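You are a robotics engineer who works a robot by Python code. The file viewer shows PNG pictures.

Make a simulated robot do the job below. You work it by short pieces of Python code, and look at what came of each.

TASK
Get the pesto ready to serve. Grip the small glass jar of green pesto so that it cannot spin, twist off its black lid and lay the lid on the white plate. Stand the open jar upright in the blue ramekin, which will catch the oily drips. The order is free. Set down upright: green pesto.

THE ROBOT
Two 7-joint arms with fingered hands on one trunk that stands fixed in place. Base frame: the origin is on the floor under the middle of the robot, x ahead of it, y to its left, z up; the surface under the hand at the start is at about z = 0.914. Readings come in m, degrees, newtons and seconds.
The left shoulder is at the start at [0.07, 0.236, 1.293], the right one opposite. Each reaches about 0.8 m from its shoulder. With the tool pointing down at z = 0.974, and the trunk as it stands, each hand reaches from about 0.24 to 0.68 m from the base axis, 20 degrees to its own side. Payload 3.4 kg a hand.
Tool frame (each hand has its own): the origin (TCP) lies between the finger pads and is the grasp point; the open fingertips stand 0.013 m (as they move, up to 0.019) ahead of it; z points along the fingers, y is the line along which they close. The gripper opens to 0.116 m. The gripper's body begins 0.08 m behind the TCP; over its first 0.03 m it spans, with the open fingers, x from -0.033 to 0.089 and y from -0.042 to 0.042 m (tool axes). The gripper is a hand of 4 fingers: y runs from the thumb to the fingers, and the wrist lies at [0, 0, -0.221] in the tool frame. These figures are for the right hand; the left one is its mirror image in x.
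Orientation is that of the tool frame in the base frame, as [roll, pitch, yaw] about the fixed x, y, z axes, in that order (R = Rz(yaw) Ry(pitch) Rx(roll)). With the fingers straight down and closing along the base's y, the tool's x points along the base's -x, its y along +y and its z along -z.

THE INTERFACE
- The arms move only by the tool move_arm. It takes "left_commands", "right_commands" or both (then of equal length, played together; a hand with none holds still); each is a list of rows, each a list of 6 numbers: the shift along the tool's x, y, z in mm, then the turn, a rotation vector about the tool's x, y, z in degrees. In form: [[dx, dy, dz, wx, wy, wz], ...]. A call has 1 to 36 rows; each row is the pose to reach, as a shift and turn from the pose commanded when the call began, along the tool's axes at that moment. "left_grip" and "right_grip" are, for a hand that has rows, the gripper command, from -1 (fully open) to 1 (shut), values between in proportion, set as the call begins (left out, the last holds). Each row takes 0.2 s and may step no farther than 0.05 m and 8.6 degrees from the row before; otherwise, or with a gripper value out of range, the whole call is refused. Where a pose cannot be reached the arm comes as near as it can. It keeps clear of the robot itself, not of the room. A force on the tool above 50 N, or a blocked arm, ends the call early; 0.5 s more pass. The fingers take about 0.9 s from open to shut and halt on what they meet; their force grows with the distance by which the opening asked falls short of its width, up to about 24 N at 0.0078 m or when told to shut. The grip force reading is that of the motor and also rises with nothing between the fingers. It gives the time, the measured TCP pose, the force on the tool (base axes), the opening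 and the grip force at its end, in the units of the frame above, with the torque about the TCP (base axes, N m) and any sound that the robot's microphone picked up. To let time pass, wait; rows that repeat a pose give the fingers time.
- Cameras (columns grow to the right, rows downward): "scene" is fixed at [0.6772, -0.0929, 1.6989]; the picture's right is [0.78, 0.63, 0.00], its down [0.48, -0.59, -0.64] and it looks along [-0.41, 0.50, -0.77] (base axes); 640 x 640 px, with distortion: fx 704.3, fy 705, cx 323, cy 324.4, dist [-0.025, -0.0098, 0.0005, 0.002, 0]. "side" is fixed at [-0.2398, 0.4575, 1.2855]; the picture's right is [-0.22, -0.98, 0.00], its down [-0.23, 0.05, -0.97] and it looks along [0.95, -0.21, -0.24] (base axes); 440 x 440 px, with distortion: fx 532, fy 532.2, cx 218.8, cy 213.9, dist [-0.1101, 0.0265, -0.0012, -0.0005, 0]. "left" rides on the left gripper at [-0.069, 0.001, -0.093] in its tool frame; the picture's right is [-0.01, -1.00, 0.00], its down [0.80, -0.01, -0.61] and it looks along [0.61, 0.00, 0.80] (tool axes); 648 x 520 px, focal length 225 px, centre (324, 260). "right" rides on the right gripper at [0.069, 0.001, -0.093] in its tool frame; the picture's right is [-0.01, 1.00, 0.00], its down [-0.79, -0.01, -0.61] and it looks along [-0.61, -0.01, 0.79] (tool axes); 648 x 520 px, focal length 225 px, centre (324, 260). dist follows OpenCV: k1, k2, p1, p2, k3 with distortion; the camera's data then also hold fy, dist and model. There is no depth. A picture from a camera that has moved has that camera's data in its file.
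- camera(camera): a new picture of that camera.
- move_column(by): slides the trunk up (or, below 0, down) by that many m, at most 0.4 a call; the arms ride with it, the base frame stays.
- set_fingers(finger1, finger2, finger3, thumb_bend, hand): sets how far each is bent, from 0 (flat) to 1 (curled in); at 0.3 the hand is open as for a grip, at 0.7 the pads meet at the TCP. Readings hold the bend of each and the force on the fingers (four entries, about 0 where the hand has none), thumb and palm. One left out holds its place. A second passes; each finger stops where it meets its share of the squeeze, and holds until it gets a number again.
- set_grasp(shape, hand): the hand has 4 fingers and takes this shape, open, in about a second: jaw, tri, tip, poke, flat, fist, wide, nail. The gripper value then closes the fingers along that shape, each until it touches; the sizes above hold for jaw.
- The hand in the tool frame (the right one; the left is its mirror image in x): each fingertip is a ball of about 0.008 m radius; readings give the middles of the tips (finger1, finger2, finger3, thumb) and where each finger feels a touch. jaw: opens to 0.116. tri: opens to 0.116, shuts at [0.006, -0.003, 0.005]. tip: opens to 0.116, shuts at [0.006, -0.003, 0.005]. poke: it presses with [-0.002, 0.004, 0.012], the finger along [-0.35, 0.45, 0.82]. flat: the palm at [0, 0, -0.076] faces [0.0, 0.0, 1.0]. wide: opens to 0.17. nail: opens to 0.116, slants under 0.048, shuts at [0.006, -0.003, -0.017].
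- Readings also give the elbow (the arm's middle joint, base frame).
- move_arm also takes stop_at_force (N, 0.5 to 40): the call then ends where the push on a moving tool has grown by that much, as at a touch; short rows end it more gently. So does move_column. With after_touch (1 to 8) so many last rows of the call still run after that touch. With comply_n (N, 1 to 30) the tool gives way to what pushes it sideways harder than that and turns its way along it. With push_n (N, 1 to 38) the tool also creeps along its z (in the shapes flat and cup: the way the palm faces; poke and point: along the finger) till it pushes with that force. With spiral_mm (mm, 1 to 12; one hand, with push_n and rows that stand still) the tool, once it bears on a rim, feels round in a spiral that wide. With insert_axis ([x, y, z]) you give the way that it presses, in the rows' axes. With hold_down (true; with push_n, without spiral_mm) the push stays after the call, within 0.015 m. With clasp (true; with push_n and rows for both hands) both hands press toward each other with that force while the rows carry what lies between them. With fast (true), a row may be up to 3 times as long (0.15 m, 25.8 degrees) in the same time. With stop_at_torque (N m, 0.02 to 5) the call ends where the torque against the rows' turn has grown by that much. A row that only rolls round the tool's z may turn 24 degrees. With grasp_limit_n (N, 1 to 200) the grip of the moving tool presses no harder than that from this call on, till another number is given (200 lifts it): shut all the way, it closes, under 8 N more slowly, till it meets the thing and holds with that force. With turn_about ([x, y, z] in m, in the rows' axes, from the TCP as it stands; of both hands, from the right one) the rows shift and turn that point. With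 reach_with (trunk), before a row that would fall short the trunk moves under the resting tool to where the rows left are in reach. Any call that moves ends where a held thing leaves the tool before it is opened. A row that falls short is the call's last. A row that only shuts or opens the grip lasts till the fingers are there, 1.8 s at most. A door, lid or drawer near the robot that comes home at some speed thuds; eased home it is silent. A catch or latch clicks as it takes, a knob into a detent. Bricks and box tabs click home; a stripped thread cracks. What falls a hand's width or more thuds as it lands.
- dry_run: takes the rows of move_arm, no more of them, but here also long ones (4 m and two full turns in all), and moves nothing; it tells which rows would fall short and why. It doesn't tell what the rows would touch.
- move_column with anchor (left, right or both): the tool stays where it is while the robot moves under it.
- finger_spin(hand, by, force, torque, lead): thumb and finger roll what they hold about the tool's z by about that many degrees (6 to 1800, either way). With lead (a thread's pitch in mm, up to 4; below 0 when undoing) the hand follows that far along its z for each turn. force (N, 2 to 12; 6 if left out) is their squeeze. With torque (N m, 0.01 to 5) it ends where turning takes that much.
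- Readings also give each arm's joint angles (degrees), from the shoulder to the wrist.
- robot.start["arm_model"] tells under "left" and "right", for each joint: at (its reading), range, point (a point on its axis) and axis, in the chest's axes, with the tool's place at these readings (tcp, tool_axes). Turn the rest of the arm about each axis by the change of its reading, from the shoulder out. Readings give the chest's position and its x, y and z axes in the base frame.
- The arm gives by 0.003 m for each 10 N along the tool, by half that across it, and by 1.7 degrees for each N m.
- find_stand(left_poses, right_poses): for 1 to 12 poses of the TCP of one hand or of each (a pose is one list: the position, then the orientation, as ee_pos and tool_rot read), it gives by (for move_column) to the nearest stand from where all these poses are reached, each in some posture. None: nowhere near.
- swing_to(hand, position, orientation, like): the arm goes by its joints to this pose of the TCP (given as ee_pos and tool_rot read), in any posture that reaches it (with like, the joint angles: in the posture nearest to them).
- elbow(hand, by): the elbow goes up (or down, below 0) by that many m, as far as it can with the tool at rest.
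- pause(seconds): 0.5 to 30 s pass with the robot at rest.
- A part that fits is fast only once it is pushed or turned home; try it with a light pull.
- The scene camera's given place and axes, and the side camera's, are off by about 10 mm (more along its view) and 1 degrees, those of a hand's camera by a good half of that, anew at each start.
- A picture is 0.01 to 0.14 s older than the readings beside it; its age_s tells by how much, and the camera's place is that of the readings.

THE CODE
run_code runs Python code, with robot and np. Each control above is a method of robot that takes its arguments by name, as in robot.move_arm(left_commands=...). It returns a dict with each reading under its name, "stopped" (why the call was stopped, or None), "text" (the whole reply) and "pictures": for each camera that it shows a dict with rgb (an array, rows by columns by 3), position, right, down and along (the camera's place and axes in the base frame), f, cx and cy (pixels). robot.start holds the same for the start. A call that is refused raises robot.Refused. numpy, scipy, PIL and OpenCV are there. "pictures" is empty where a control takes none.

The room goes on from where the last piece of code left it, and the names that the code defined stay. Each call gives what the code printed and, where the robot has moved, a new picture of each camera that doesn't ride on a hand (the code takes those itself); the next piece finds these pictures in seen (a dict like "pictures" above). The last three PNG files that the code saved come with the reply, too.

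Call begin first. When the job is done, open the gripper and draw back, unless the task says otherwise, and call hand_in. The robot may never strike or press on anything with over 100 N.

Request:
begin()

```text
The code runs in /workdir/runs/start0.
clock: 0.0
left_ee_pos: [0.3689, 0.4008, 1.2291]
left_tool_rot: [-179.9, 0.0, -179.9]
left_contact_force: [0.3, 0.9, 0.0]
left_wrist_torque: [0.02, 0.01, -0.06]
left_width: 0.116
left_grasp_force: 0.1
left_shape: jaw
left_bend: [0.3, 0.3, 0.3, 0.3]
left_finger forces: [0.0, 0.1, 0.0, 0.0, 0.1, 0.1]
left_fingertips: [[-0.0195, 0.066, 0.0048], [0.019, 0.0664, 0.0047], [0.0183, -0.0658, 0.0051], [-0.0197, -0.0655, 0.0049]]
left_joint angles: [6.6, 105.3, 13.5, 111.4, -68.0, 102.5, -65.3]
left_elbow: [0.0912, 0.4967, 1.3751]
right_ee_pos: [0.3471, 0.0236, 1.2747]
right_tool_rot: [-179.9, -0.1, 179.9]
right_contact_force: [-0.3, -0.1, 0.2]
right_wrist_torque: [-0.01, 0.01, 0.02]
right_width: 0.1156
right_grasp_force: 0.1
right_shape: jaw
right_bend: [0.3, 0.3, 0.3, 0.3]
right_finger forces: [0.0, 0.0, 0.0, 0.1, 0.0, 0.0]
right_fingertips: [[0.019, 0.0657, 0.005], [-0.0187, 0.0662, 0.0047], [-0.0189, -0.0668, 0.0053], [0.0193, -0.0662, 0.0052]]
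right_joint angles: [137.9, 13.0, -101.7, 96.3, -43.8, 87.0, 167.0]
right_elbow: [0.2533, -0.2695, 1.4941]
trunk travel left (down, up): [-0.8, 0.14]
chest position: [0.0041, 0.0023, 1.2943]
chest axes: [[1.0, -0.0002, -0.002], [0.0002, 1.0, -0.0015], [0.002, 0.0015, 1.0]]
at 0 s; pictures: scene, side
```

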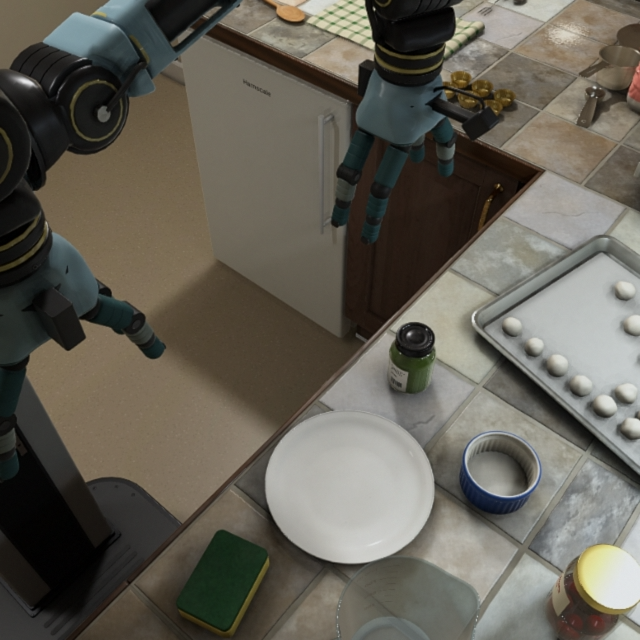

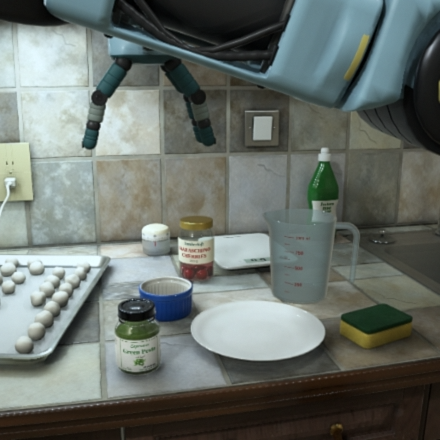

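```python
import numpy as np, cv2, json
from PIL import Image
from scipy.spatial.transform import Rotation as Rot
print(robot.start.keys())
print(robot.start['arm_model'])
for k,v in robot.start['pictures'].items():
    print(k,{a:b for a,b in v.items() if a!='rgb'})
def save(p,name,s=1):
    im=Image.fromarray(p['rgb'] if isinstance(p,dict) else p)
    if s!=1: im=im.resize((int(im.width*s),int(im.height*s)),Image.LANCZOS)
    im.save(name)
rl=robot.camera(camera='left'); rr=robot.camera(camera='right')
print(rl.keys())
print({a:b for a,b in rl['pictures']['left'].items() if a!='rgb'})
save(rl['pictures']['left'],'l.png',1.5); save(rr['pictures']['right'],'r.png',1.5)
save(robot.start['pictures']['side']['rgb'][180:400,80:430],'side.png',3)
```

```text
dict_keys(['stopped', 'text', 'clock', 'left_ee_pos', 'left_tool_rot', 'left_contact_force', 'left_wrist_torque', 'left_width', 'left_grasp_force', 'left_shape', 'left_bend', 'left_finger forces', 'left_fingertips', 'left_joint angles', 'left_elbow', 'right_ee_pos', 'right_tool_rot', 'right_contact_force', 'right_wrist_torque', 'right_width', 'right_grasp_force', 'right_shape', 'right_bend', 'right_finger forces', 'right_fingertips', 'right_joint angles', 'right_elbow', 'trunk travel left (down, up)', 'chest position', 'chest axes', 'pictures', 'arm_model'])
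{'left': {'at': [6.62, 105.26, 13.5, 111.38, -68.04, 102.53, -65.26], 'range': [[-66.0, 170.0], [-23.0, 147.0], [-147.0, 147.0], [2.0, 144.0], [-164.0, 164.0], [-115.0, 115.0], [-172.0, 172.0]], 'point': [[0.0675, 0.1672, 0.0005], [0.0675, 0.2341, 0.0006], [0.0649, 0.3133, 0.0221], [0.086, 0.4961, 0.0821], [0.181, 0.4814, 0.1139], [0.3638, 0.397, 0.159], [0.364, 0.3971, 0.104]], 'axis': [[0.0, -1.0, -0.0015], [0.9931, -0.0002, 0.1173], [0.0309, -0.9644, -0.2628], [0.3419, 0.2573, -0.9038], [-0.8858, 0.4093, -0.2186], [0.4188, 0.9081, 0.0031], [-0.0029, -0.0021, 1.0]], 'slides': [False, False, False, False, False, False, False], 'tcp': [0.3644, 0.3974, -0.0624], 'tool_axes': [[-1.0, 0.0003, -0.0029], [0.0003, 1.0, 0.0021], [0.0029, 0.0021, -1.0]]}, 'right': {'at': [137.88, 13.02, -101.67, 96.25, -43.78, 87.04, 166.99], 'range': [[-66.0, 170.0], [-23.0, 147.0], [-147.0, 147.0], [2.0, 144.0], [-164.0, 164.0], [-115.0, 115.0], [-172.0, 172.0]], 'point': [[0.0675, -0.1711, 0.0], [0.0675, -0.238, -0.0001], [0.121, -0.2566, 0.0592], [0.2543, -0.2726, 0.1986], [0.2957, -0.1816, 0.2146], [0.3422, 0.0192, 0.2045], [0.3423, 0.0193, 0.1495]], 'axis': [[0.0, -1.0, -0.0015], [0.7431, 0.001, -0.6692], [0.652, -0.2265, 0.7237], [-0.6972, 0.1961, 0.6895], [0.2253, 0.9731, -0.049], [-0.9743, 0.2254, -0.0021], [0.0026, 0.0021, -1.0]], 'slides': [False, False, False, False, False, False, False], 'tcp': [0.3428, 0.0197, -0.0169], 'tool_axes': [[-1.0, 0.0003, -0.0026], [0.0003, 1.0, 0.0021], [0.0026, 0.0021, -1.0]]}}
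scene {'position': array([ 0.6772, -0.0929,  1.6989]), 'right': array([0.7751, 0.6318, 0.    ]), 'down': array([ 0.4846, -0.5945, -0.6417]), 'along': array([-0.4054,  0.4974, -0.767 ]), 'f': 704.3, 'cx': 323.0, 'cy': 324.4, 'fy': 705.0, 'dist': array([-0.025 , -0.0098,  0.0005,  0.002 ,  0.    ]), 'model': 'radial', 'age_s': 0.097}
right {'position': array([0.28  , 0.0248, 1.3683]), 'right': array([ 9.6e-03,  1.0e+00, -6.0e-04]), 'down': array([ 0.7965, -0.0073,  0.6045]), 'along': array([ 0.6045, -0.0062, -0.7966]), 'f': 224.9, 'cx': 324.0, 'cy': 260.0, 'age_s': 0.107}
left {'position': array([0.4391, 0.4016, 1.3205]), 'right': array([ 7.e-03, -1.e+00,  4.e-04]), 'down': array([-0.7933, -0.0053,  0.6089]), 'along': array([-0.6088, -0.0046, -0.7933]), 'f': 224.9, 'cx': 324.0, 'cy': 260.0, 'age_s': 0.104}
side {'position': array([-0.2398,  0.4575,  1.2855]), 'right': array([-0.2157, -0.9765,  0.    ]), 'down': array([-0.2301,  0.0508, -0.9718]), 'along': array([ 0.949 , -0.2096, -0.2356]), 'f': 532.0, 'cx': 218.8, 'cy': 213.9, 'fy': 532.2, 'dist': array([-0.1101,  0.0265, -0.0012, -0.0005,  0.    ]), 'model': 'radial', 'age_s': 0.097}
dict_keys(['stopped', 'text', 'taken', 'pictures'])
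{'position': array([0.4391, 0.4016, 1.3205]), 'right': array([ 7.e-03, -1.e+00,  4.e-04]), 'down': array([-0.7933, -0.0053,  0.6089]), 'along': array([-0.6088, -0.0046, -0.7933]), 'f': 224.9, 'cx': 324.0, 'cy': 260.0, 'age_s': 0.104}
at 0 s; pictures: l.png, r.png, side.png
```

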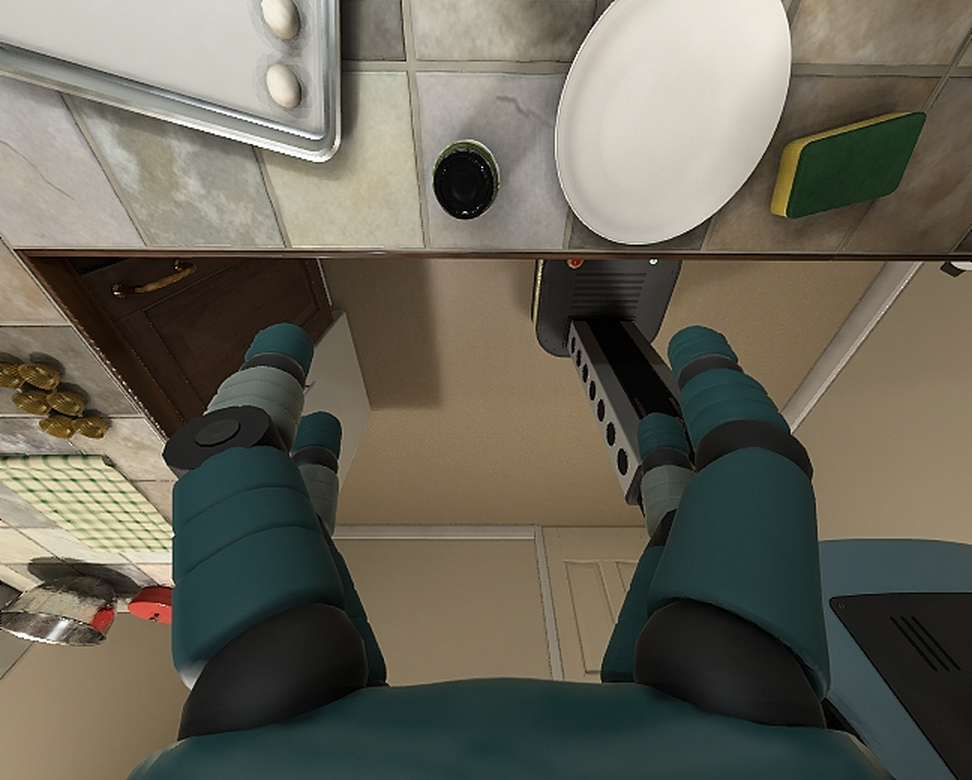

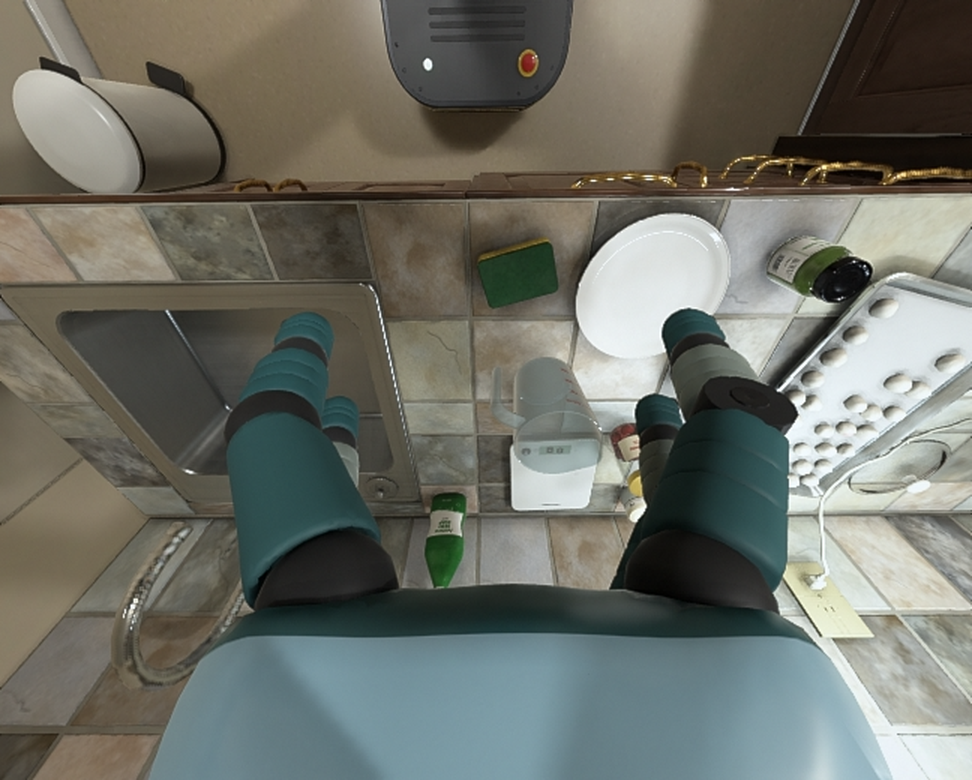

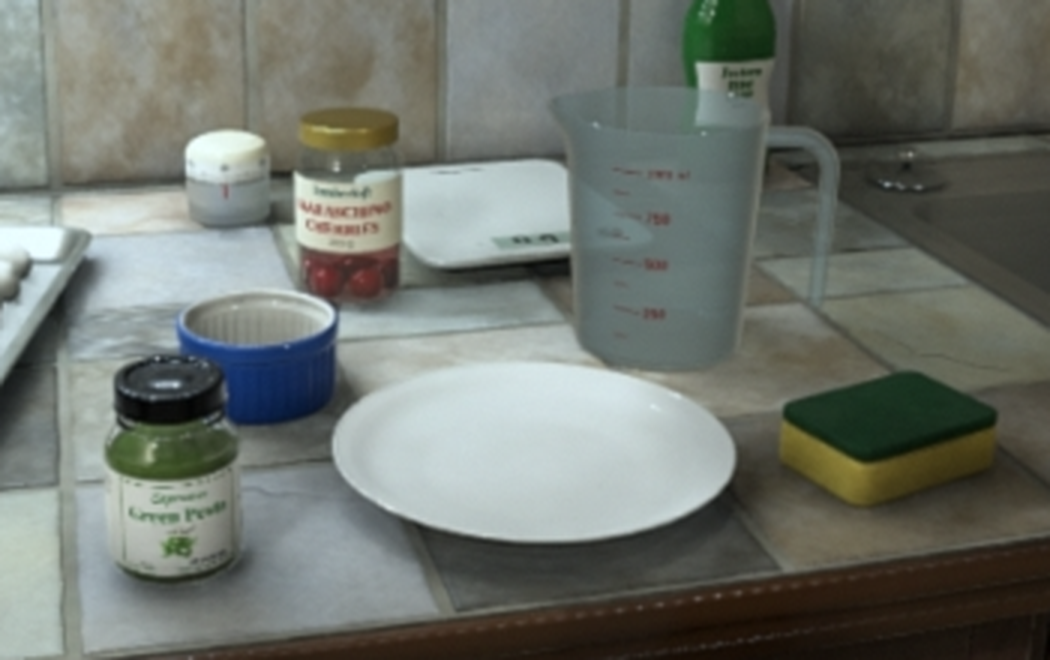

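```python
P0=dict(robot.start['pictures']); P0['left']=rl['pictures']['left']; P0['right']=rr['pictures']['right']
def Kd(p):
    return np.array([[p['f'],0,p['cx']],[0,p.get('fy',p['f']),p['cy']],[0,0,1.]]), np.array(p.get('dist',np.zeros(5)),float)
def ray(p,u,v):
    K,d=Kd(p)
    x,y=cv2.undistortPoints(np.array([[[u,v]]],float),K,d)[0,0]
    r=p['right']*x+p['down']*y+p['along']
    return np.array(p['position']),r/np.linalg.norm(r)
def onz(p,u,v,z):
    o,r=ray(p,u,v); return o+r*(z-o[2])/r[2]
def proj(p,X):
    K,d=Kd(p)
    X=np.atleast_2d(X)-p['position']
    C=np.stack([X@p['right'],X@p['down'],X@p['along']],1)
    return cv2.projectPoints(C,np.zeros(3),np.zeros(3),K,d)[0][:,0]
def tri(obs):
    A=np.zeros((3,3));b=np.zeros(3)
    for p,u,v in obs:
        o,r=ray(p,u,v);M=np.eye(3)-np.outer(r,r);A+=M;b+=M@o
    X=np.linalg.solve(A,b)
    return X,[np.round(proj(p,X)[0]-[u,v],1) for p,u,v in obs]
def crop(p,x0,y0,x1,y1,s,name,grid=10):
    im=p['rgb'] if isinstance(p,dict) else p
    c=cv2.resize(np.ascontiguousarray(im[y0:y1,x0:x1]),None,fx=s,fy=s,interpolation=cv2.INTER_CUBIC)
    if grid:
        for x in range((x0//grid+1)*grid,x1,grid):
            X=int((x-x0+.5)*s); cv2.line(c,(X,0),(X,8),(255,0,0),1)
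            if x%(2*grid)==0: cv2.putText(c,str(x),(X-12,20),cv2.FONT_HERSHEY_SIMPLEX,0.4,(255,0,0),1)
        for y in range((y0//grid+1)*grid,y1,grid):
            Y=int((y-y0+.5)*s); cv2.line(c,(0,Y),(8,Y),(255,0,0),1)
            if y%(2*grid)==0: cv2.putText(c,str(y),(10,Y+4),cv2.FONT_HERSHEY_SIMPLEX,0.4,(255,0,0),1)
    if name: Image.fromarray(c).save(name)
    return c
np.set_printoptions(precision=4,suppress=True,linewidth=150)
print('lid',tri([(P0['scene'],415.5,337),(P0['side'],136.3,305),(P0['left'],309.5,122.5),(P0['right'],565,186)]))
print('ram',tri([(P0['scene'],501,465),(P0['side'],166,286)]))
print('plate',tri([(P0['scene'],350,487),(P0['side'],258,330),(P0['right'],436,191)]))
crop(P0['scene'],360,300,560,530,4,'a.png')
crop(P0['left'],270,70,360,170,8,'b.png')
crop(P0['side'],100,265,210,385,7,'c.png')
```

```text
lid (array([0.4099, 0.4197, 1.0033]), [array([-0.8, -3.1]), array([3.5, 2.9]), array([-0.9, -4.5]), array([2. , 0.4])])
ram (array([0.5855, 0.3594, 0.9588]), [array([ 4. , -3.5]), array([3.3, 1.8])])
plate (array([0.4503, 0.2412, 0.9281]), [array([ 2.2, -8.3]), array([2.8, 3.5]), array([-3.4,  3.3])])
at 0 s; pictures: a.png, b.png, c.png
```

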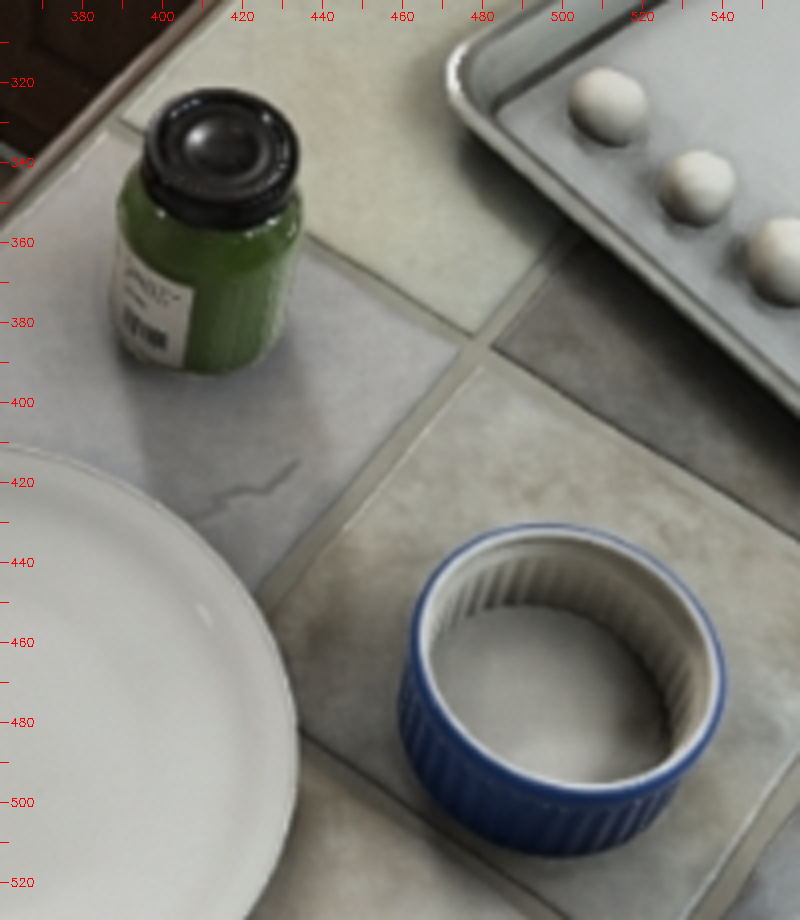

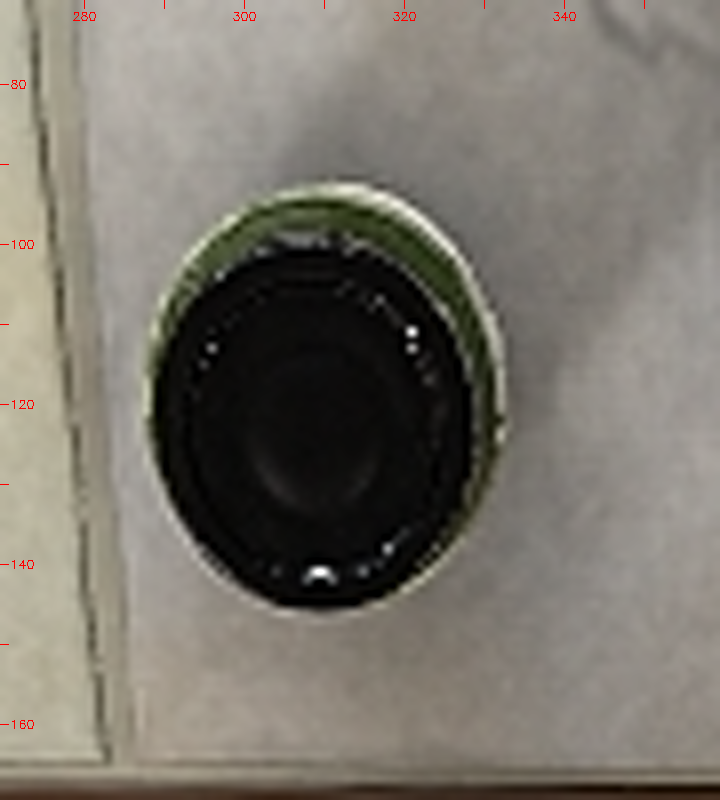

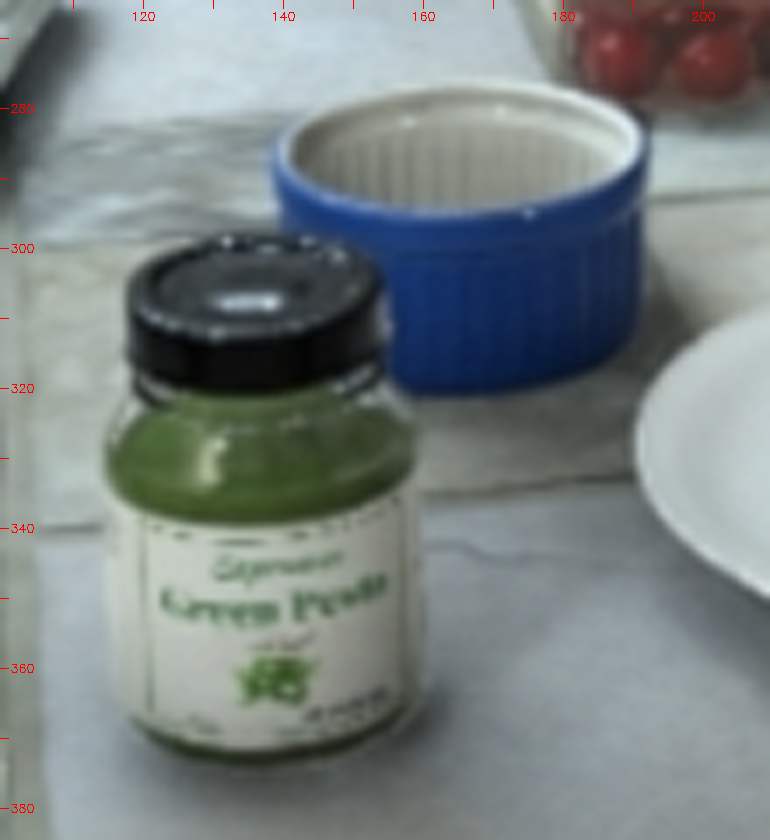

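```python
pr=P0['right']; pl=P0['left']
for n,(u,v,z) in dict(edge1=(470,200,.914),edge2=(800,197,.914),sink=(378,285,.914),sink2=(415,480,.914),sp1=(478,260,.944),sp2=(550,238,.944),sp3=(558,290,.944),sp4=(490,309,.944),jug=(545,375,.914)).items():
    print(n,onz(pr,u/1.5,v/1.5,z))
for n,(u,v,z) in dict(edge1=(470,252,.914),edge2=(800,255,.914),tray=(335,155,.934),sp=(925,114,.944),sp2=(898,192,.944),sp3=(790,217,.944)).items():
    print(n,onz(pl,u/1.5,v/1.5,z))
S=dict(robot.start)
def upd(r):
    for k,v in r.items():
        if k not in('pictures',): S[k]=v
    return r
def pose(h):
    return np.array(S[h+'_ee_pos'],float), Rot.from_euler('xyz',S[h+'_tool_rot'],degrees=True)
def Rdown(yaw=0):
    return Rot.from_euler('z',yaw,degrees=True)*Rot.from_matrix(np.diag([-1.,1,-1]))
def Rside(a,pitch=0):
    a=np.radians(a);p=np.radians(pitch)
    z=np.array([np.cos(a)*np.cos(p),np.sin(a)*np.cos(p),-np.sin(p)]);y=np.array([np.sin(a),-np.cos(a),0]);x=np.cross(y,z)
    return Rot.from_matrix(np.stack([x,y,z],1))
def eul(R): return [float(x) for x in R.as_euler('xyz',degrees=True)]
def row(p0,R0,p,R):
    return [float(x) for x in list(R0.inv().apply(np.array(p)-p0)*1000)+list((R0.inv()*R).as_rotvec(degrees=True))]
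for a in (20,35,50):
    for y in (-0.03,-0.06):
        r=robot.find_stand(left_poses=[[0.40,y,1.0]+eul(Rdown(0)),[0.585,0.36,0.99]+eul(Rdown(0)),[0.45,0.24,0.93]+eul(Rdown(0))],right_poses=[[0.40,y,0.955]+eul(Rside(a))])
        print(a,y,r['text'])
```

```text
edge1 [0.3421 0.005  0.914 ]
edge2 [0.3427 0.3939 0.914 ]
sink [ 0.4431 -0.1247  0.914 ]
sink2 [ 0.8629 -0.1316  0.914 ]
sp1 [0.4025 0.0136 0.944 ]
sp2 [0.3782 0.0989 0.944 ]
sp3 [0.4411 0.1158 0.944 ]
sp4 [0.4662 0.0281 0.944 ]
jug [0.5948 0.118  0.914 ]
edge1 [0.3281 0.4191 0.914 ]
edge2 [0.3274 0.0356 0.914 ]
tray [0.4203 0.5434 0.934 ]
sp [0.4535 0.022  0.944 ]
sp2 [0.395  0.0013 0.944 ]
sp3 [0.3724 0.094  0.944 ]
solution.py:74: UserWarning: Gimbal lock detected. Setting third angle to zero since it is not possible to uniquely determine all angles.
20 -0.03 by: 0.0
20 -0.06 by: 0.0
35 -0.03 by: 0.0
35 -0.06 by: 0.0
50 -0.03 by: 0.0
50 -0.06 by: 0.0
at 0 s; pictures: scene, side
```

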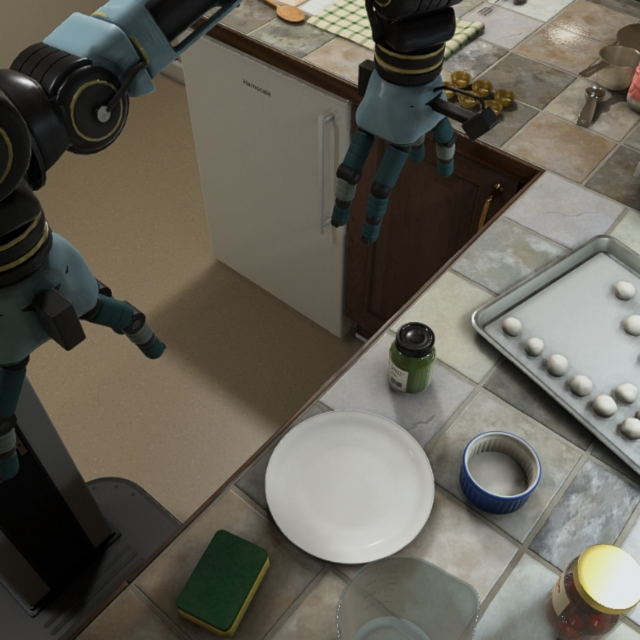

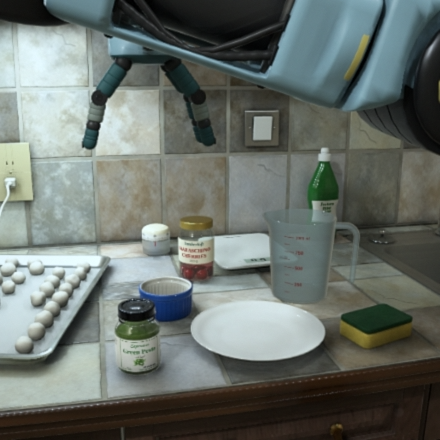

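```python
import warnings; warnings.filterwarnings('ignore')
def show(h,r=None):
    print(h,'pos',S[h+'_ee_pos'],'rot',S[h+'_tool_rot'],'F',S[h+'_contact_force'],'T',S[h+'_wrist_torque'],'w',S[h+'_width'],'gf',S[h+'_grasp_force'],'q',S[h+'_joint angles'],'elb',S[h+'_elbow'],'chest',S['chest position'][2],'stopped',S.get('stopped'))
def mkrows(h,p,R=None,step=0.03,astep=7.5,start=None,ease=True):
    p0,R0=start if start is not None else pose(h)
    if R is None: R=R0
    if p is None: p=p0
    d=np.array(row(p0,R0,p,R))
    n=max(1,int(np.ceil(max(np.linalg.norm(d[:3])/1000/step,np.linalg.norm(d[3:])/astep))))
    ts=[(i+1)/n for i in range(n)]
    if ease and n>=3 and n<=33:
        w=np.array([.4]+[.8]+[1]*(n-2)+[.8]+[.4]); 
        if w.sum()<n: w=np.array([.4]+[.8]+[1]*(n-2)+[.8]+[.4])
        ts=np.cumsum(w)/w.sum()
    return [[float(x) for x in d*t] for t in ts]
def go(h,p,R=None,step=0.03,astep=7.5,grip=None,quiet=False,dry=False,start=None,**kw):
    rows=mkrows(h,p,R,step,astep,start)
    if dry:
        r=robot.dry_run(**{h+'_commands':rows}); print(r['text']); return r
    a={h+'_commands':rows}
    if grip is not None: a[h+'_grip']=grip
    r=upd(robot.move_arm(**a,**kw))
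    if not quiet: show(h)
    return r
views=[]
def snap(h,name=None,s=1.5):
    p=robot.camera(camera=h)['pictures'][h]
    if h in('left','right'):
        p['tool']=pose(h)
    if name: save(p,name,s)
    return p
pl['tool']=pose('left'); views.append(pl)
r=go('left',[0.42,0.42,1.12],Rdown(0)); print(r['text']); views.append(snap('left','v1.png'))
go('left',[0.45,0.40,1.12],Rdown(90)); views.append(snap('left','v2.png'))
go('left',[0.42,0.38,1.14],Rdown(170)); views.append(snap('left','v3.png'))
```

```text
left pos [0.4196, 0.4203, 1.119] rot [-179.9, 0.0, -179.9] F [0.2, 0.1, 0.4] T [-0.01, -0.01, 0.02] w 0.116 gf 0.1 q [-16.4, 109.0, 13.5, 105.9, -73.3, 81.7, -70.4] elb [0.1225, 0.4934, 1.3777] chest 1.2943 stopped None
clock: 2.8
left_ee_pos: [0.4196, 0.4203, 1.119]
left_tool_rot: [-179.9, 0.0, -179.9]
left_contact_force: [0.2, 0.1, 0.4]
left_wrist_torque: [-0.01, -0.01, 0.02]
left_width: 0.116
left_grasp_force: 0.1
left_shape: jaw
left_bend: [0.3, 0.3, 0.3, 0.3]
left_finger forces: [0.0, 0.0, 0.1, 0.0, 0.0, 0.0]
left_fingertips: [[-0.0195, 0.066, 0.0048], [0.019, 0.0664, 0.0047], [0.0183, -0.0658, 0.0051], [-0.0197, -0.0655, 0.0049]]
left_joint angles: [-16.4, 109.0, 13.5, 105.9, -73.3, 81.7, -70.4]
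left_elbow: [0.1225, 0.4934, 1.3777]
right_ee_pos: [0.3467, 0.0236, 1.2743]
right_tool_rot: [-179.9, -0.1, 179.9]
right_contact_force: [-0.9, -0.2, 0.5]
right_wrist_torque: [0.03, 0.03, 0.04]
right_width: 0.1156
right_grasp_force: 0.0
right_shape: jaw
right_bend: [0.3, 0.3, 0.3, 0.3]
right_finger forces: [0.1, 0.0, 0.1, 0.0, 0.1, 0.1]
right_fingertips: [[0.019, 0.0657, 0.005], [-0.0187, 0.0662, 0.0047], [-0.0189, -0.0668, 0.0053], [0.0193, -0.0662, 0.0052]]
right_joint angles: [137.9, 13.0, -101.7, 96.3, -43.7, 87.0, 167.1]
right_elbow: [0.2533, -0.2695, 1.4941]
left joints allow a turn about the tool's z of: [100.0, -260.0]
trunk travel left (down, up): [-0.8, 0.14]
chest position: [0.0043, 0.0023, 1.2943]
chest axes: [[1.0, 0.0, -0.0021], [0.0, 1.0, -0.0015], [0.0021, 0.0015, 1.0]]
left pos [0.4481, 0.3998, 1.1219] rot [179.9, 0.3, -90.4] F [-0.2, 0.1, -0.1] T [-0.04, -0.01, -0.06] w 0.116 gf 0.0 q [-23.7, 123.9, 12.9, 101.2, -61.7, 71.6, 17.2] elb [0.1578, 0.4614, 1.4259] chest 1.2944 stopped None
left pos [0.4212, 0.379, 1.1401] rot [-179.9, -0.1, -9.6] F [0.7, -0.4, -0.1] T [-0.01, -0.02, 0.0] w 0.116 gf 0.0 q [-12.7, 132.6, 1.8, 109.1, -52.4, 66.0, 97.0] elb [0.1381, 0.4356, 1.4712] chest 1.2946 stopped None
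at 9 s; pictures: scene, side, v1.png, v2.png, v3.png
```

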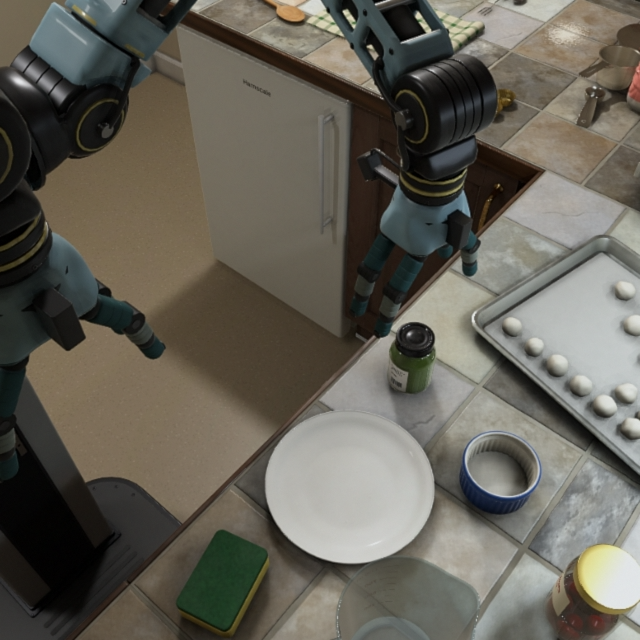

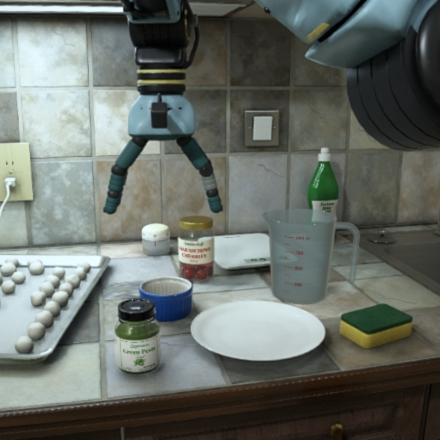

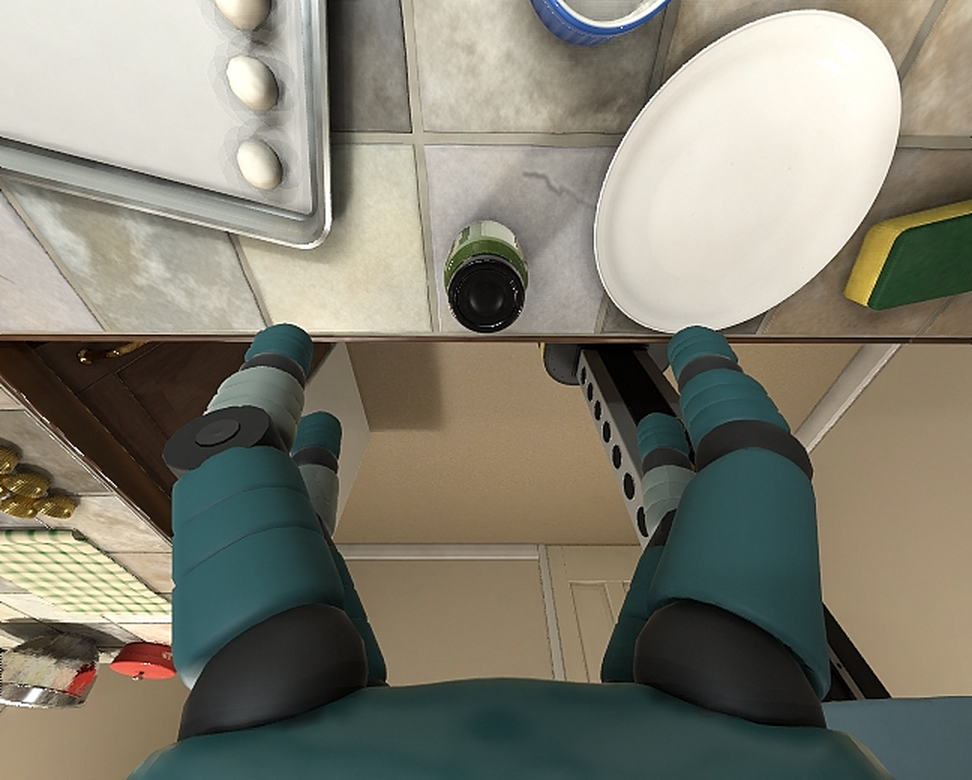

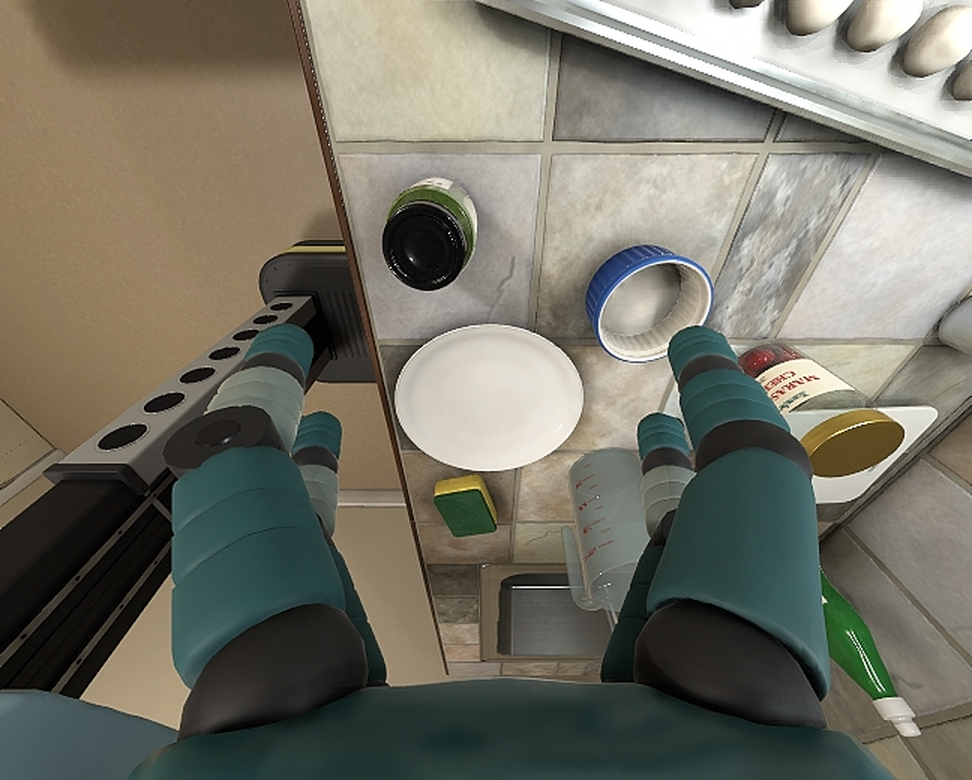

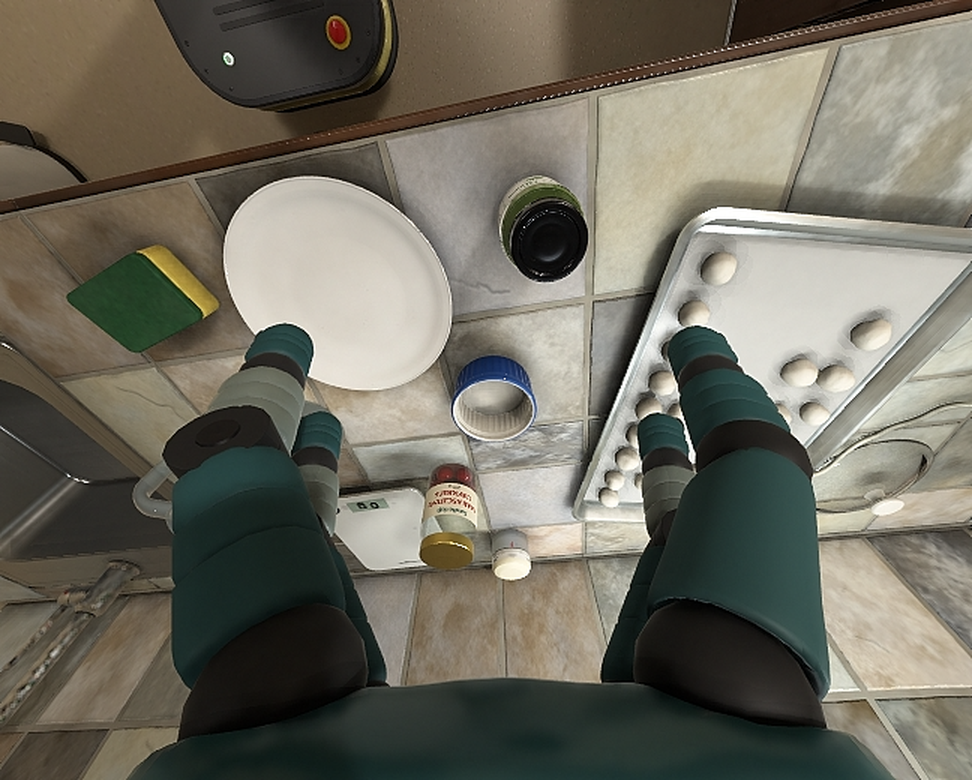

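```python
from scipy.optimize import least_squares
X0,X1,Y0,Y1,RES=0.33,0.80,-0.1,0.8,0.001
def rect(p,z=0.914):
    xs=np.arange(X0,X1,RES); ys=np.arange(Y0,Y1,RES)
    G=np.stack(np.meshgrid(xs,ys,indexing='ij'),-1).reshape(-1,2); G=np.c_[G,np.full(len(G),z)]
    uv=proj(p,G).astype(np.float32); uv[((G-p['position'])@p['along'])<0.02]=-10
    uv=uv.reshape(len(xs),len(ys),2)
    return cv2.remap(p['rgb'],uv[...,0],uv[...,1],cv2.INTER_CUBIC)
rs=[rect(p) for p in views]+[rect(P0['scene']),rect(P0['right'])]
im=np.vstack([np.hstack(rs[0:2]),np.hstack(rs[2:4]),np.hstack(rs[4:6])])
save(im,'rect.png',0.8)
for p in views:
    t,R=p['tool']; print(R.inv().apply(p['position']-t),R.inv().apply(p['along']),R.inv().apply(p['right']))
```

```text
[-0.0702  0.0005 -0.0914] [ 0.6088 -0.0022  0.7933] [-0.0053 -1.      0.0013]
[-0.0688 -0.001  -0.0927] [ 0.6087 -0.0043  0.7934] [-0.0061 -1.     -0.0008]
[-0.0685 -0.0012 -0.0919] [ 0.6054 -0.0079  0.7958] [-0.0106 -0.9999 -0.0018]
[-0.0697 -0.0004 -0.0923] [ 0.6048 -0.0031  0.7964] [-0.0089 -0.9999  0.003 ]
at 9 s; pictures: rect.png
```

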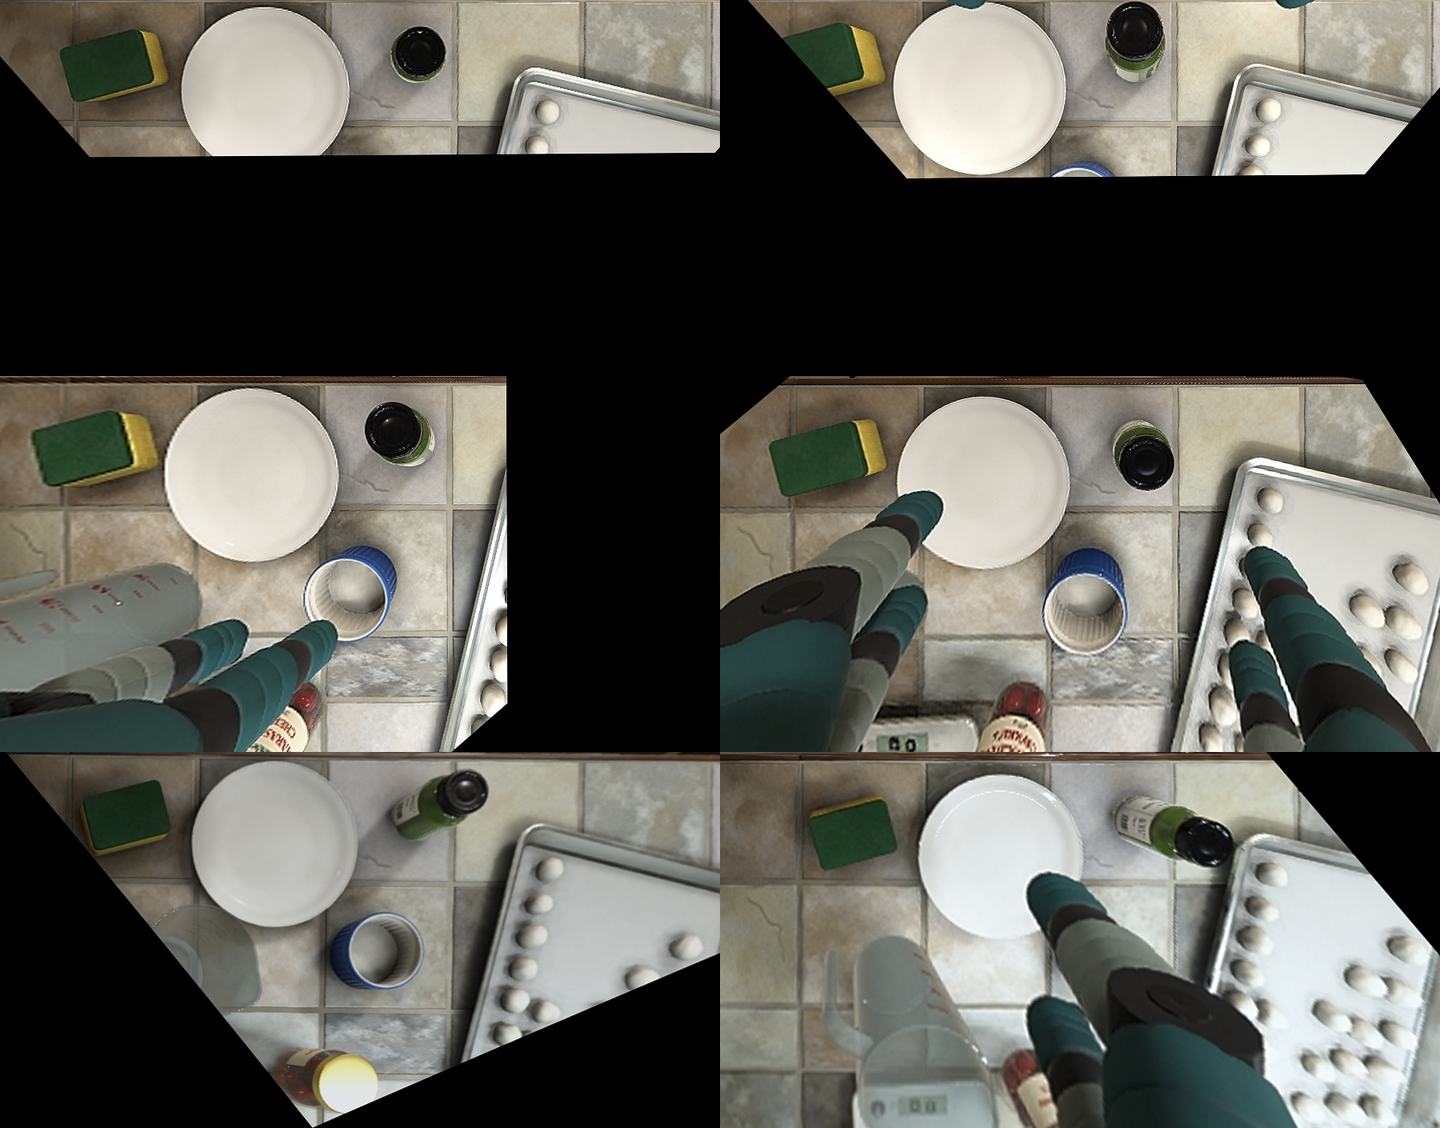

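```python
allv=views+[P0['scene'],P0['right']]
def hp(im):
    g=cv2.cvtColor(im,cv2.COLOR_RGB2GRAY).astype(np.float32)
    g=np.log(g+10)
    return cv2.GaussianBlur(g,(0,0),1.2)-cv2.GaussianBlur(g,(0,0),8)
H=[hp(r) for r in rs]
cands=[(0.494,0.470),(0.463,0.368),(0.494,0.40),(0.494,0.15),(0.494,0.348),(0.65,0.31),(0.65,0.46),(0.36,0.47),(0.36,0.62),(0.42,0.478),(0.54,0.47),(0.6,0.47),(0.494,-0.005),(0.36,0.148),(0.36,0.31),(0.36,-0.005),(0.68,0.38),(0.38,0.68),(0.55,0.30),(0.58,0.27),(0.53,0.15),(0.52,0.43)]
tracks=[]
hw=16;sw=20
for (x,y) in cands:
    i=int((x-X0)/RES);j=int((y-Y0)/RES)
    T=H[3][i-hw:i+hw+1,j-hw:j+hw+1]
    tr={3:proj(allv[3],[X0+i*RES,Y0+j*RES,.914])[0]};msg=[]
    for k in (0,1,2,4,5):
        Hp=np.pad(H[k],60); Sx=Hp[i+60-hw-sw:i+60+hw+sw+1,j+60-hw-sw:j+60+hw+sw+1]
        m=cv2.matchTemplate(Sx,T,cv2.TM_CCOEFF_NORMED); a,b=np.unravel_index(m.argmax(),m.shape)
        msg.append((k,round(float(m.max()),2),int(a-sw),int(b-sw)))
        if m.max()>0.72 and 0<a<2*sw and 0<b<2*sw:
            da=(m[a-1,b]-m[a+1,b])/(2*(m[a-1,b]-2*m[a,b]+m[a+1,b]));db=(m[a,b-1]-m[a,b+1])/(2*(m[a,b-1]-2*m[a,b]+m[a,b+1]))
            tr[k]=proj(allv[k],[X0+(i+a+da-sw)*RES,Y0+(j+b+db-sw)*RES,.914])[0]
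    print((x,y),msg)
    if len(tr)>=3: tracks.append(((x,y),tr))
def adj(p,d):
    q=dict(p); B=np.stack([p['right'],p['down'],p['along']],1)
    q['position']=p['position']+B@d[:3]
    B2=B@Rot.from_rotvec(d[3:6]).as_matrix()
    q['right'],q['down'],q['along']=B2.T
    return q
def cams(x): return [adj(allv[k],x[0:6]) for k in range(4)]+[adj(allv[4],x[6:12]),adj(allv[5],x[12:18])]
def res(x):
    C=cams(x);o=[]
    for n,(c,tr) in enumerate(tracks):
        X=[x[19+2*n],x[20+2*n],x[18]]
        for k,uv in tr.items(): o+=list((proj(C[k],X)[0]-uv)/0.7)
    o+=list(x[0:3]/0.004)+list(x[3:6]/0.01)+list(x[6:9]/0.01)+list(x[9:12]/0.017)+list(x[12:15]/0.004)+list(x[15:18]/0.01)+[(x[18]-0.914)/0.002]
    return np.array(o)
x0=np.r_[np.zeros(18),0.914,np.array([c for c,_ in tracks]).ravel()]
sol=least_squares(res,x0,loss='soft_l1',x_scale=0.01)
print(sol.x[:19]); print(np.round(res(sol.x),1))
DL=sol.x[:6];DS=sol.x[6:12];DR=sol.x[12:18]
C=cams(sol.x)
print(tri([(C[0],309.5,123),(C[1],485/1.5-.17,297/1.5-.17),(C[2],421/1.5-.17,248/1.5-.17),(C[3],551/1.5-.17,243/1.5-.17),(C[4],415,336),(C[5],565,186)]))
```

```text
(0.494, 0.47) [(0, 0.91, -11, -1), (1, 0.91, -11, -2), (2, 0.93, -2, -7), (4, 0.76, 0, -5), (5, 0.88, -3, -5)]
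(0.463, 0.368) [(0, 0.94, -12, -1), (1, 0.95, -12, -2), (2, 0.94, -2, -7), (4, 0.7, -3, -4), (5, 0.56, -2, 1)]
(0.494, 0.4) [(0, 0.93, -12, -1), (1, 0.88, -12, -1), (2, 0.89, -2, -7), (4, 0.79, -4, -4), (5, 0.9, -4, -2)]
(0.494, 0.15) [(0, 0.54, 0, 13), (1, 0.59, 16, 20), (2, 0.57, 17, -3), (4, 0.57, 10, -20), (5, 0.6, 14, -16)]
(0.494, 0.348) [(0, 0.92, -12, -3), (1, 0.88, -12, -8), (2, 0.86, -2, -16), (4, 0.83, -4, 5), (5, 0.59, -4, 17)]
(0.65, 0.31) [(0, 0.0, -20, -20), (1, 0.0, -20, -20), (2, 0.6, -17, 1), (4, 0.33, -4, -3), (5, 0.39, -15, 18)]
(0.65, 0.46) [(0, 0.0, -20, -20), (1, 0.0, -20, -20), (2, 0.87, -3, -7), (4, 0.85, 0, -8), (5, 0.24, -3, 11)]
(0.36, 0.47) [(0, 0.52, -9, -1), (1, 0.32, -7, 20), (2, 0.99, -2, -8), (4, 0.63, 9, -19), (5, 0.98, -1, -5)]
(0.36, 0.62) [(0, 0.69, -10, 0), (1, 0.89, -2, -1), (2, 0.71, -20, -3), (4, 0.95, 0, -2), (5, 0.16, -20, -1)]
(0.42, 0.478) [(0, 0.42, -20, 10), (1, 0.43, -20, 10), (2, 0.42, -13, 4), (4, 0.29, 20, 7), (5, 0.28, 15, 7)]
(0.54, 0.47) [(0, 0.11, -20, -1), (1, 0.82, -20, -1), (2, 0.93, -2, -7), (4, 0.82, -7, -5), (5, 0.88, -4, -5)]
(0.6, 0.47) [(0, 0.0, -20, -20), (1, 0.01, -20, 18), (2, 0.95, -3, -7), (4, 0.85, -1, -7), (5, 0.61, -20, -5)]
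(0.494, -0.005) [(0, 0.44, -13, 5), (1, 0.0, 17, 16), (2, 0.66, -2, -9), (4, 0.19, -20, 14), (5, 0.57, -5, 8)]
(0.36, 0.148) [(0, 0.86, -13, 1), (1, 0.63, -13, -16), (2, 0.71, -3, -20), (4, 0.7, -6, -6), (5, 0.81, -1, 3)]
(0.36, 0.31) [(0, 0.69, -13, 0), (1, 0.67, -19, -2), (2, 0.97, -3, -8), (4, 0.53, -1, 20), (5, 0.72, -1, 8)]
(0.36, -0.005) [(0, 0.46, -1, 4), (1, 0.32, 3, 20), (2, 0.88, -2, -6), (4, 0.8, -7, 20), (5, 0.87, -1, -12)]
(0.68, 0.38) [(0, 0.0, -20, -20), (1, 0.0, -20, -20), (2, 0.59, -3, -7), (4, 0.54, -3, -9), (5, 0.23, 16, -20)]
(0.38, 0.68) [(0, 0.99, -11, 0), (1, 0.98, -12, 0), (2, 0.0, -20, -20), (4, 0.97, 0, -1), (5, 0.41, -14, 16)]
(0.55, 0.3) [(0, 0.33, -20, 0), (1, 0.68, -20, -8), (2, 0.88, -10, -13), (4, 0.72, -20, 10), (5, 0.43, 12, -6)]
(0.58, 0.27) [(0, 0.35, -20, -20), (1, 0.62, -11, 20), (2, 0.91, -8, -17), (4, 0.9, -20, 7), (5, 0.67, -3, 1)]
(0.53, 0.15) [(0, 0.34, -20, 9), (1, 0.42, -14, 8), (2, 0.38, 3, 3), (4, 0.37, 19, 2), (5, 0.38, 18, 14)]
(0.52, 0.43) [(0, 0.49, 11, 20), (1, 0.87, -12, -2), (2, 0.86, -3, -7), (4, 0.81, -3, -5), (5, 0.94, -4, -3)]
[-0.0027 -0.0046 -0.0064 -0.0023 -0.003   0.012  -0.0054 -0.0018 -0.0029  0.0003  0.0043 -0.0069 -0.0028 -0.006  -0.0028  0.0058  0.0013  0.0187
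  0.9136]
[ 0.1  0.9  0.1 -0.3  0.8 -0.5 -0.7 -0.4 -0.6 -1.2  0.3  0.4  0.6  0.2  0.6  0.1  0.4 -0.5 -1.4 -0.7  0.7  0.   0.2  0.3  0.8 -0.2 -1.2 -0.7  0.4
 -0.2 -1.   0.6 -0.8  0.3  0.2 -0.1 -5.5 -0.6 -0.6 -7.6 -7.2  7.5 -0.1  0.6  0.2  0.2 -0.1 -0.6 -0.5  2.2 -0.6 -0.4  0.1 -1.6  0.7  1.3  4.   9.3
  0.5 -0.3  0.2 -0.4 -2.3  0.1  4.5  2.8  0.5  0.4 -0.1  0.3  0.   0.  -0.1 -0.2  1.3 -0.5  0.2 -0.5 -3.3 -1.2 -1.   1.3 -0.3 -0.   5.4 -0.1  0.4
  0.6 -0.6  1.3  0.6 -0.1 -0.1  0.6  0.2 -0.1  0.8 -0.4 -1.2 -0.6  0.2 -0.5 -0.5  0.7 -0.7 -1.2 -1.6 -0.2 -0.3  1.2 -0.5 -0.2 -0.3  0.   0.3 -0.4
 -0.7 -1.5 -0.7  0.6  0.1  1.9 -0.2]
(array([0.409 , 0.4215, 1.0008]), [array([-0.6,  2.1]), array([0.5, 0.1]), array([ 0.8, -0.6]), array([-0.8,  0.4]), array([0.5, 0.1]), array([-0.4,  0.5])])
at 9 s; pictures: none, as the robot has not moved
```

```python
bad=[(0.494,0.348),(0.36,0.62),(0.54,0.47),(0.36,0.148),(0.36,0.31),(0.36,-0.005),(0.55,0.3),(0.58,0.27),(0.6,0.47)]
tracks=[t for t in tracks if t[0] not in bad]
x0=np.r_[np.zeros(18),0.914,np.array([c for c,_ in tracks]).ravel()]
sol=least_squares(res,x0,loss='soft_l1',x_scale=0.01)
print(sol.x[:19]); print(np.round(res(sol.x),1))
DL=sol.x[:6];DS=sol.x[6:12];DR=sol.x[12:18]
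C=cams(sol.x)
print(tri([(C[0],309.5,124),(C[1],485/1.5-.17,297/1.5-.17),(C[2],421/1.5-.17,248/1.5-.17),(C[3],551/1.5-.17,243/1.5-.17),(C[4],415,336),(C[5],565,186)]))
print(tri([(C[2],655/1.5-.17,309/1.5-.17),(C[3],494/1.5-.17,410/1.5-.17),(C[4],501.5,464.5)]))
def circ(c,r,n=72):
    t=np.linspace(0,2*np.pi,n); return np.c_[c[0]+r*np.cos(t),c[1]+r*np.sin(t),np.full(n,c[2])]
def overlay(p,circles,center,half,s):
    u,v=proj(p,center)[0]; H_,W_=p['rgb'].shape[:2]
    x0=int(np.clip(u-half,0,W_-2*half));y0=int(np.clip(v-half,0,H_-2*half))
    c=crop(p,x0,y0,x0+2*half,y0+2*half,s,None,grid=0)
    for cc,r in circles:
        for a,b in proj(p,circ(cc,r,48)):
            cv2.circle(c,(int((a-x0+.5)*s),int((b-y0+.5)*s)),1,(255,0,0),-1)
    return c
J=np.array([0.409,0.4215])
cs=[([*J,1.000],0.024),([*J,0.988],0.024),([*J,0.972],0.029),([*J,0.917],0.029)]
save(np.vstack([np.hstack([overlay(C[k],cs,[*J,.96],45,5) for k in ks]) for ks in((0,1,2),(3,4,5))]),'a.png')
```

```text
[-0.0026 -0.0056 -0.0051 -0.0027 -0.0038  0.0132 -0.0005 -0.0029  0.0028 -0.0009  0.0005 -0.0045 -0.0025  0.0004 -0.0042  0.0063  0.0008  0.0046
  0.9131]
[ 0.1  0.9 -0.1 -0.4  0.7 -0.3 -1.  -0.3 -0.6 -0.8  0.2  0.4  0.6  0.2  0.5 -0.   0.4 -0.4 -1.6 -0.5  0.8  0.1 -0.1  0.1  0.6 -0.2 -1.4 -0.7  0.1
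  0.5 -0.8  0.   0.   0.5 -0.2  0.   0.1 -0.1 -0.5  2.4 -0.7 -0.1  0.7 -0.7  0.3  0.6 -0.5  1.2  0.7  0.1  0.2  0.3  0.4 -0.   0.5 -0.3 -1.4 -0.6
  0.1  0.  -0.5  0.3 -0.6 -1.4 -1.3 -0.3 -0.4  1.3 -0.  -0.3  0.3 -0.1  0.  -0.3 -0.6  0.1 -1.1  0.6  0.1  0.5 -0.4]
(array([0.409 , 0.4216, 1.0005]), [array([-0.8,  1.1]), array([0.3, 0.5]), array([ 0.5, -0.4]), array([-0.5,  0.6]), array([-0. ,  0.2]), array([-0.4,  0.4])])
(array([0.5832, 0.3592, 0.9555]), [array([-2.2,  1.1]), array([0.8, 0.4]), array([1.2, 0.5])])
at 9 s; pictures: a.png
```

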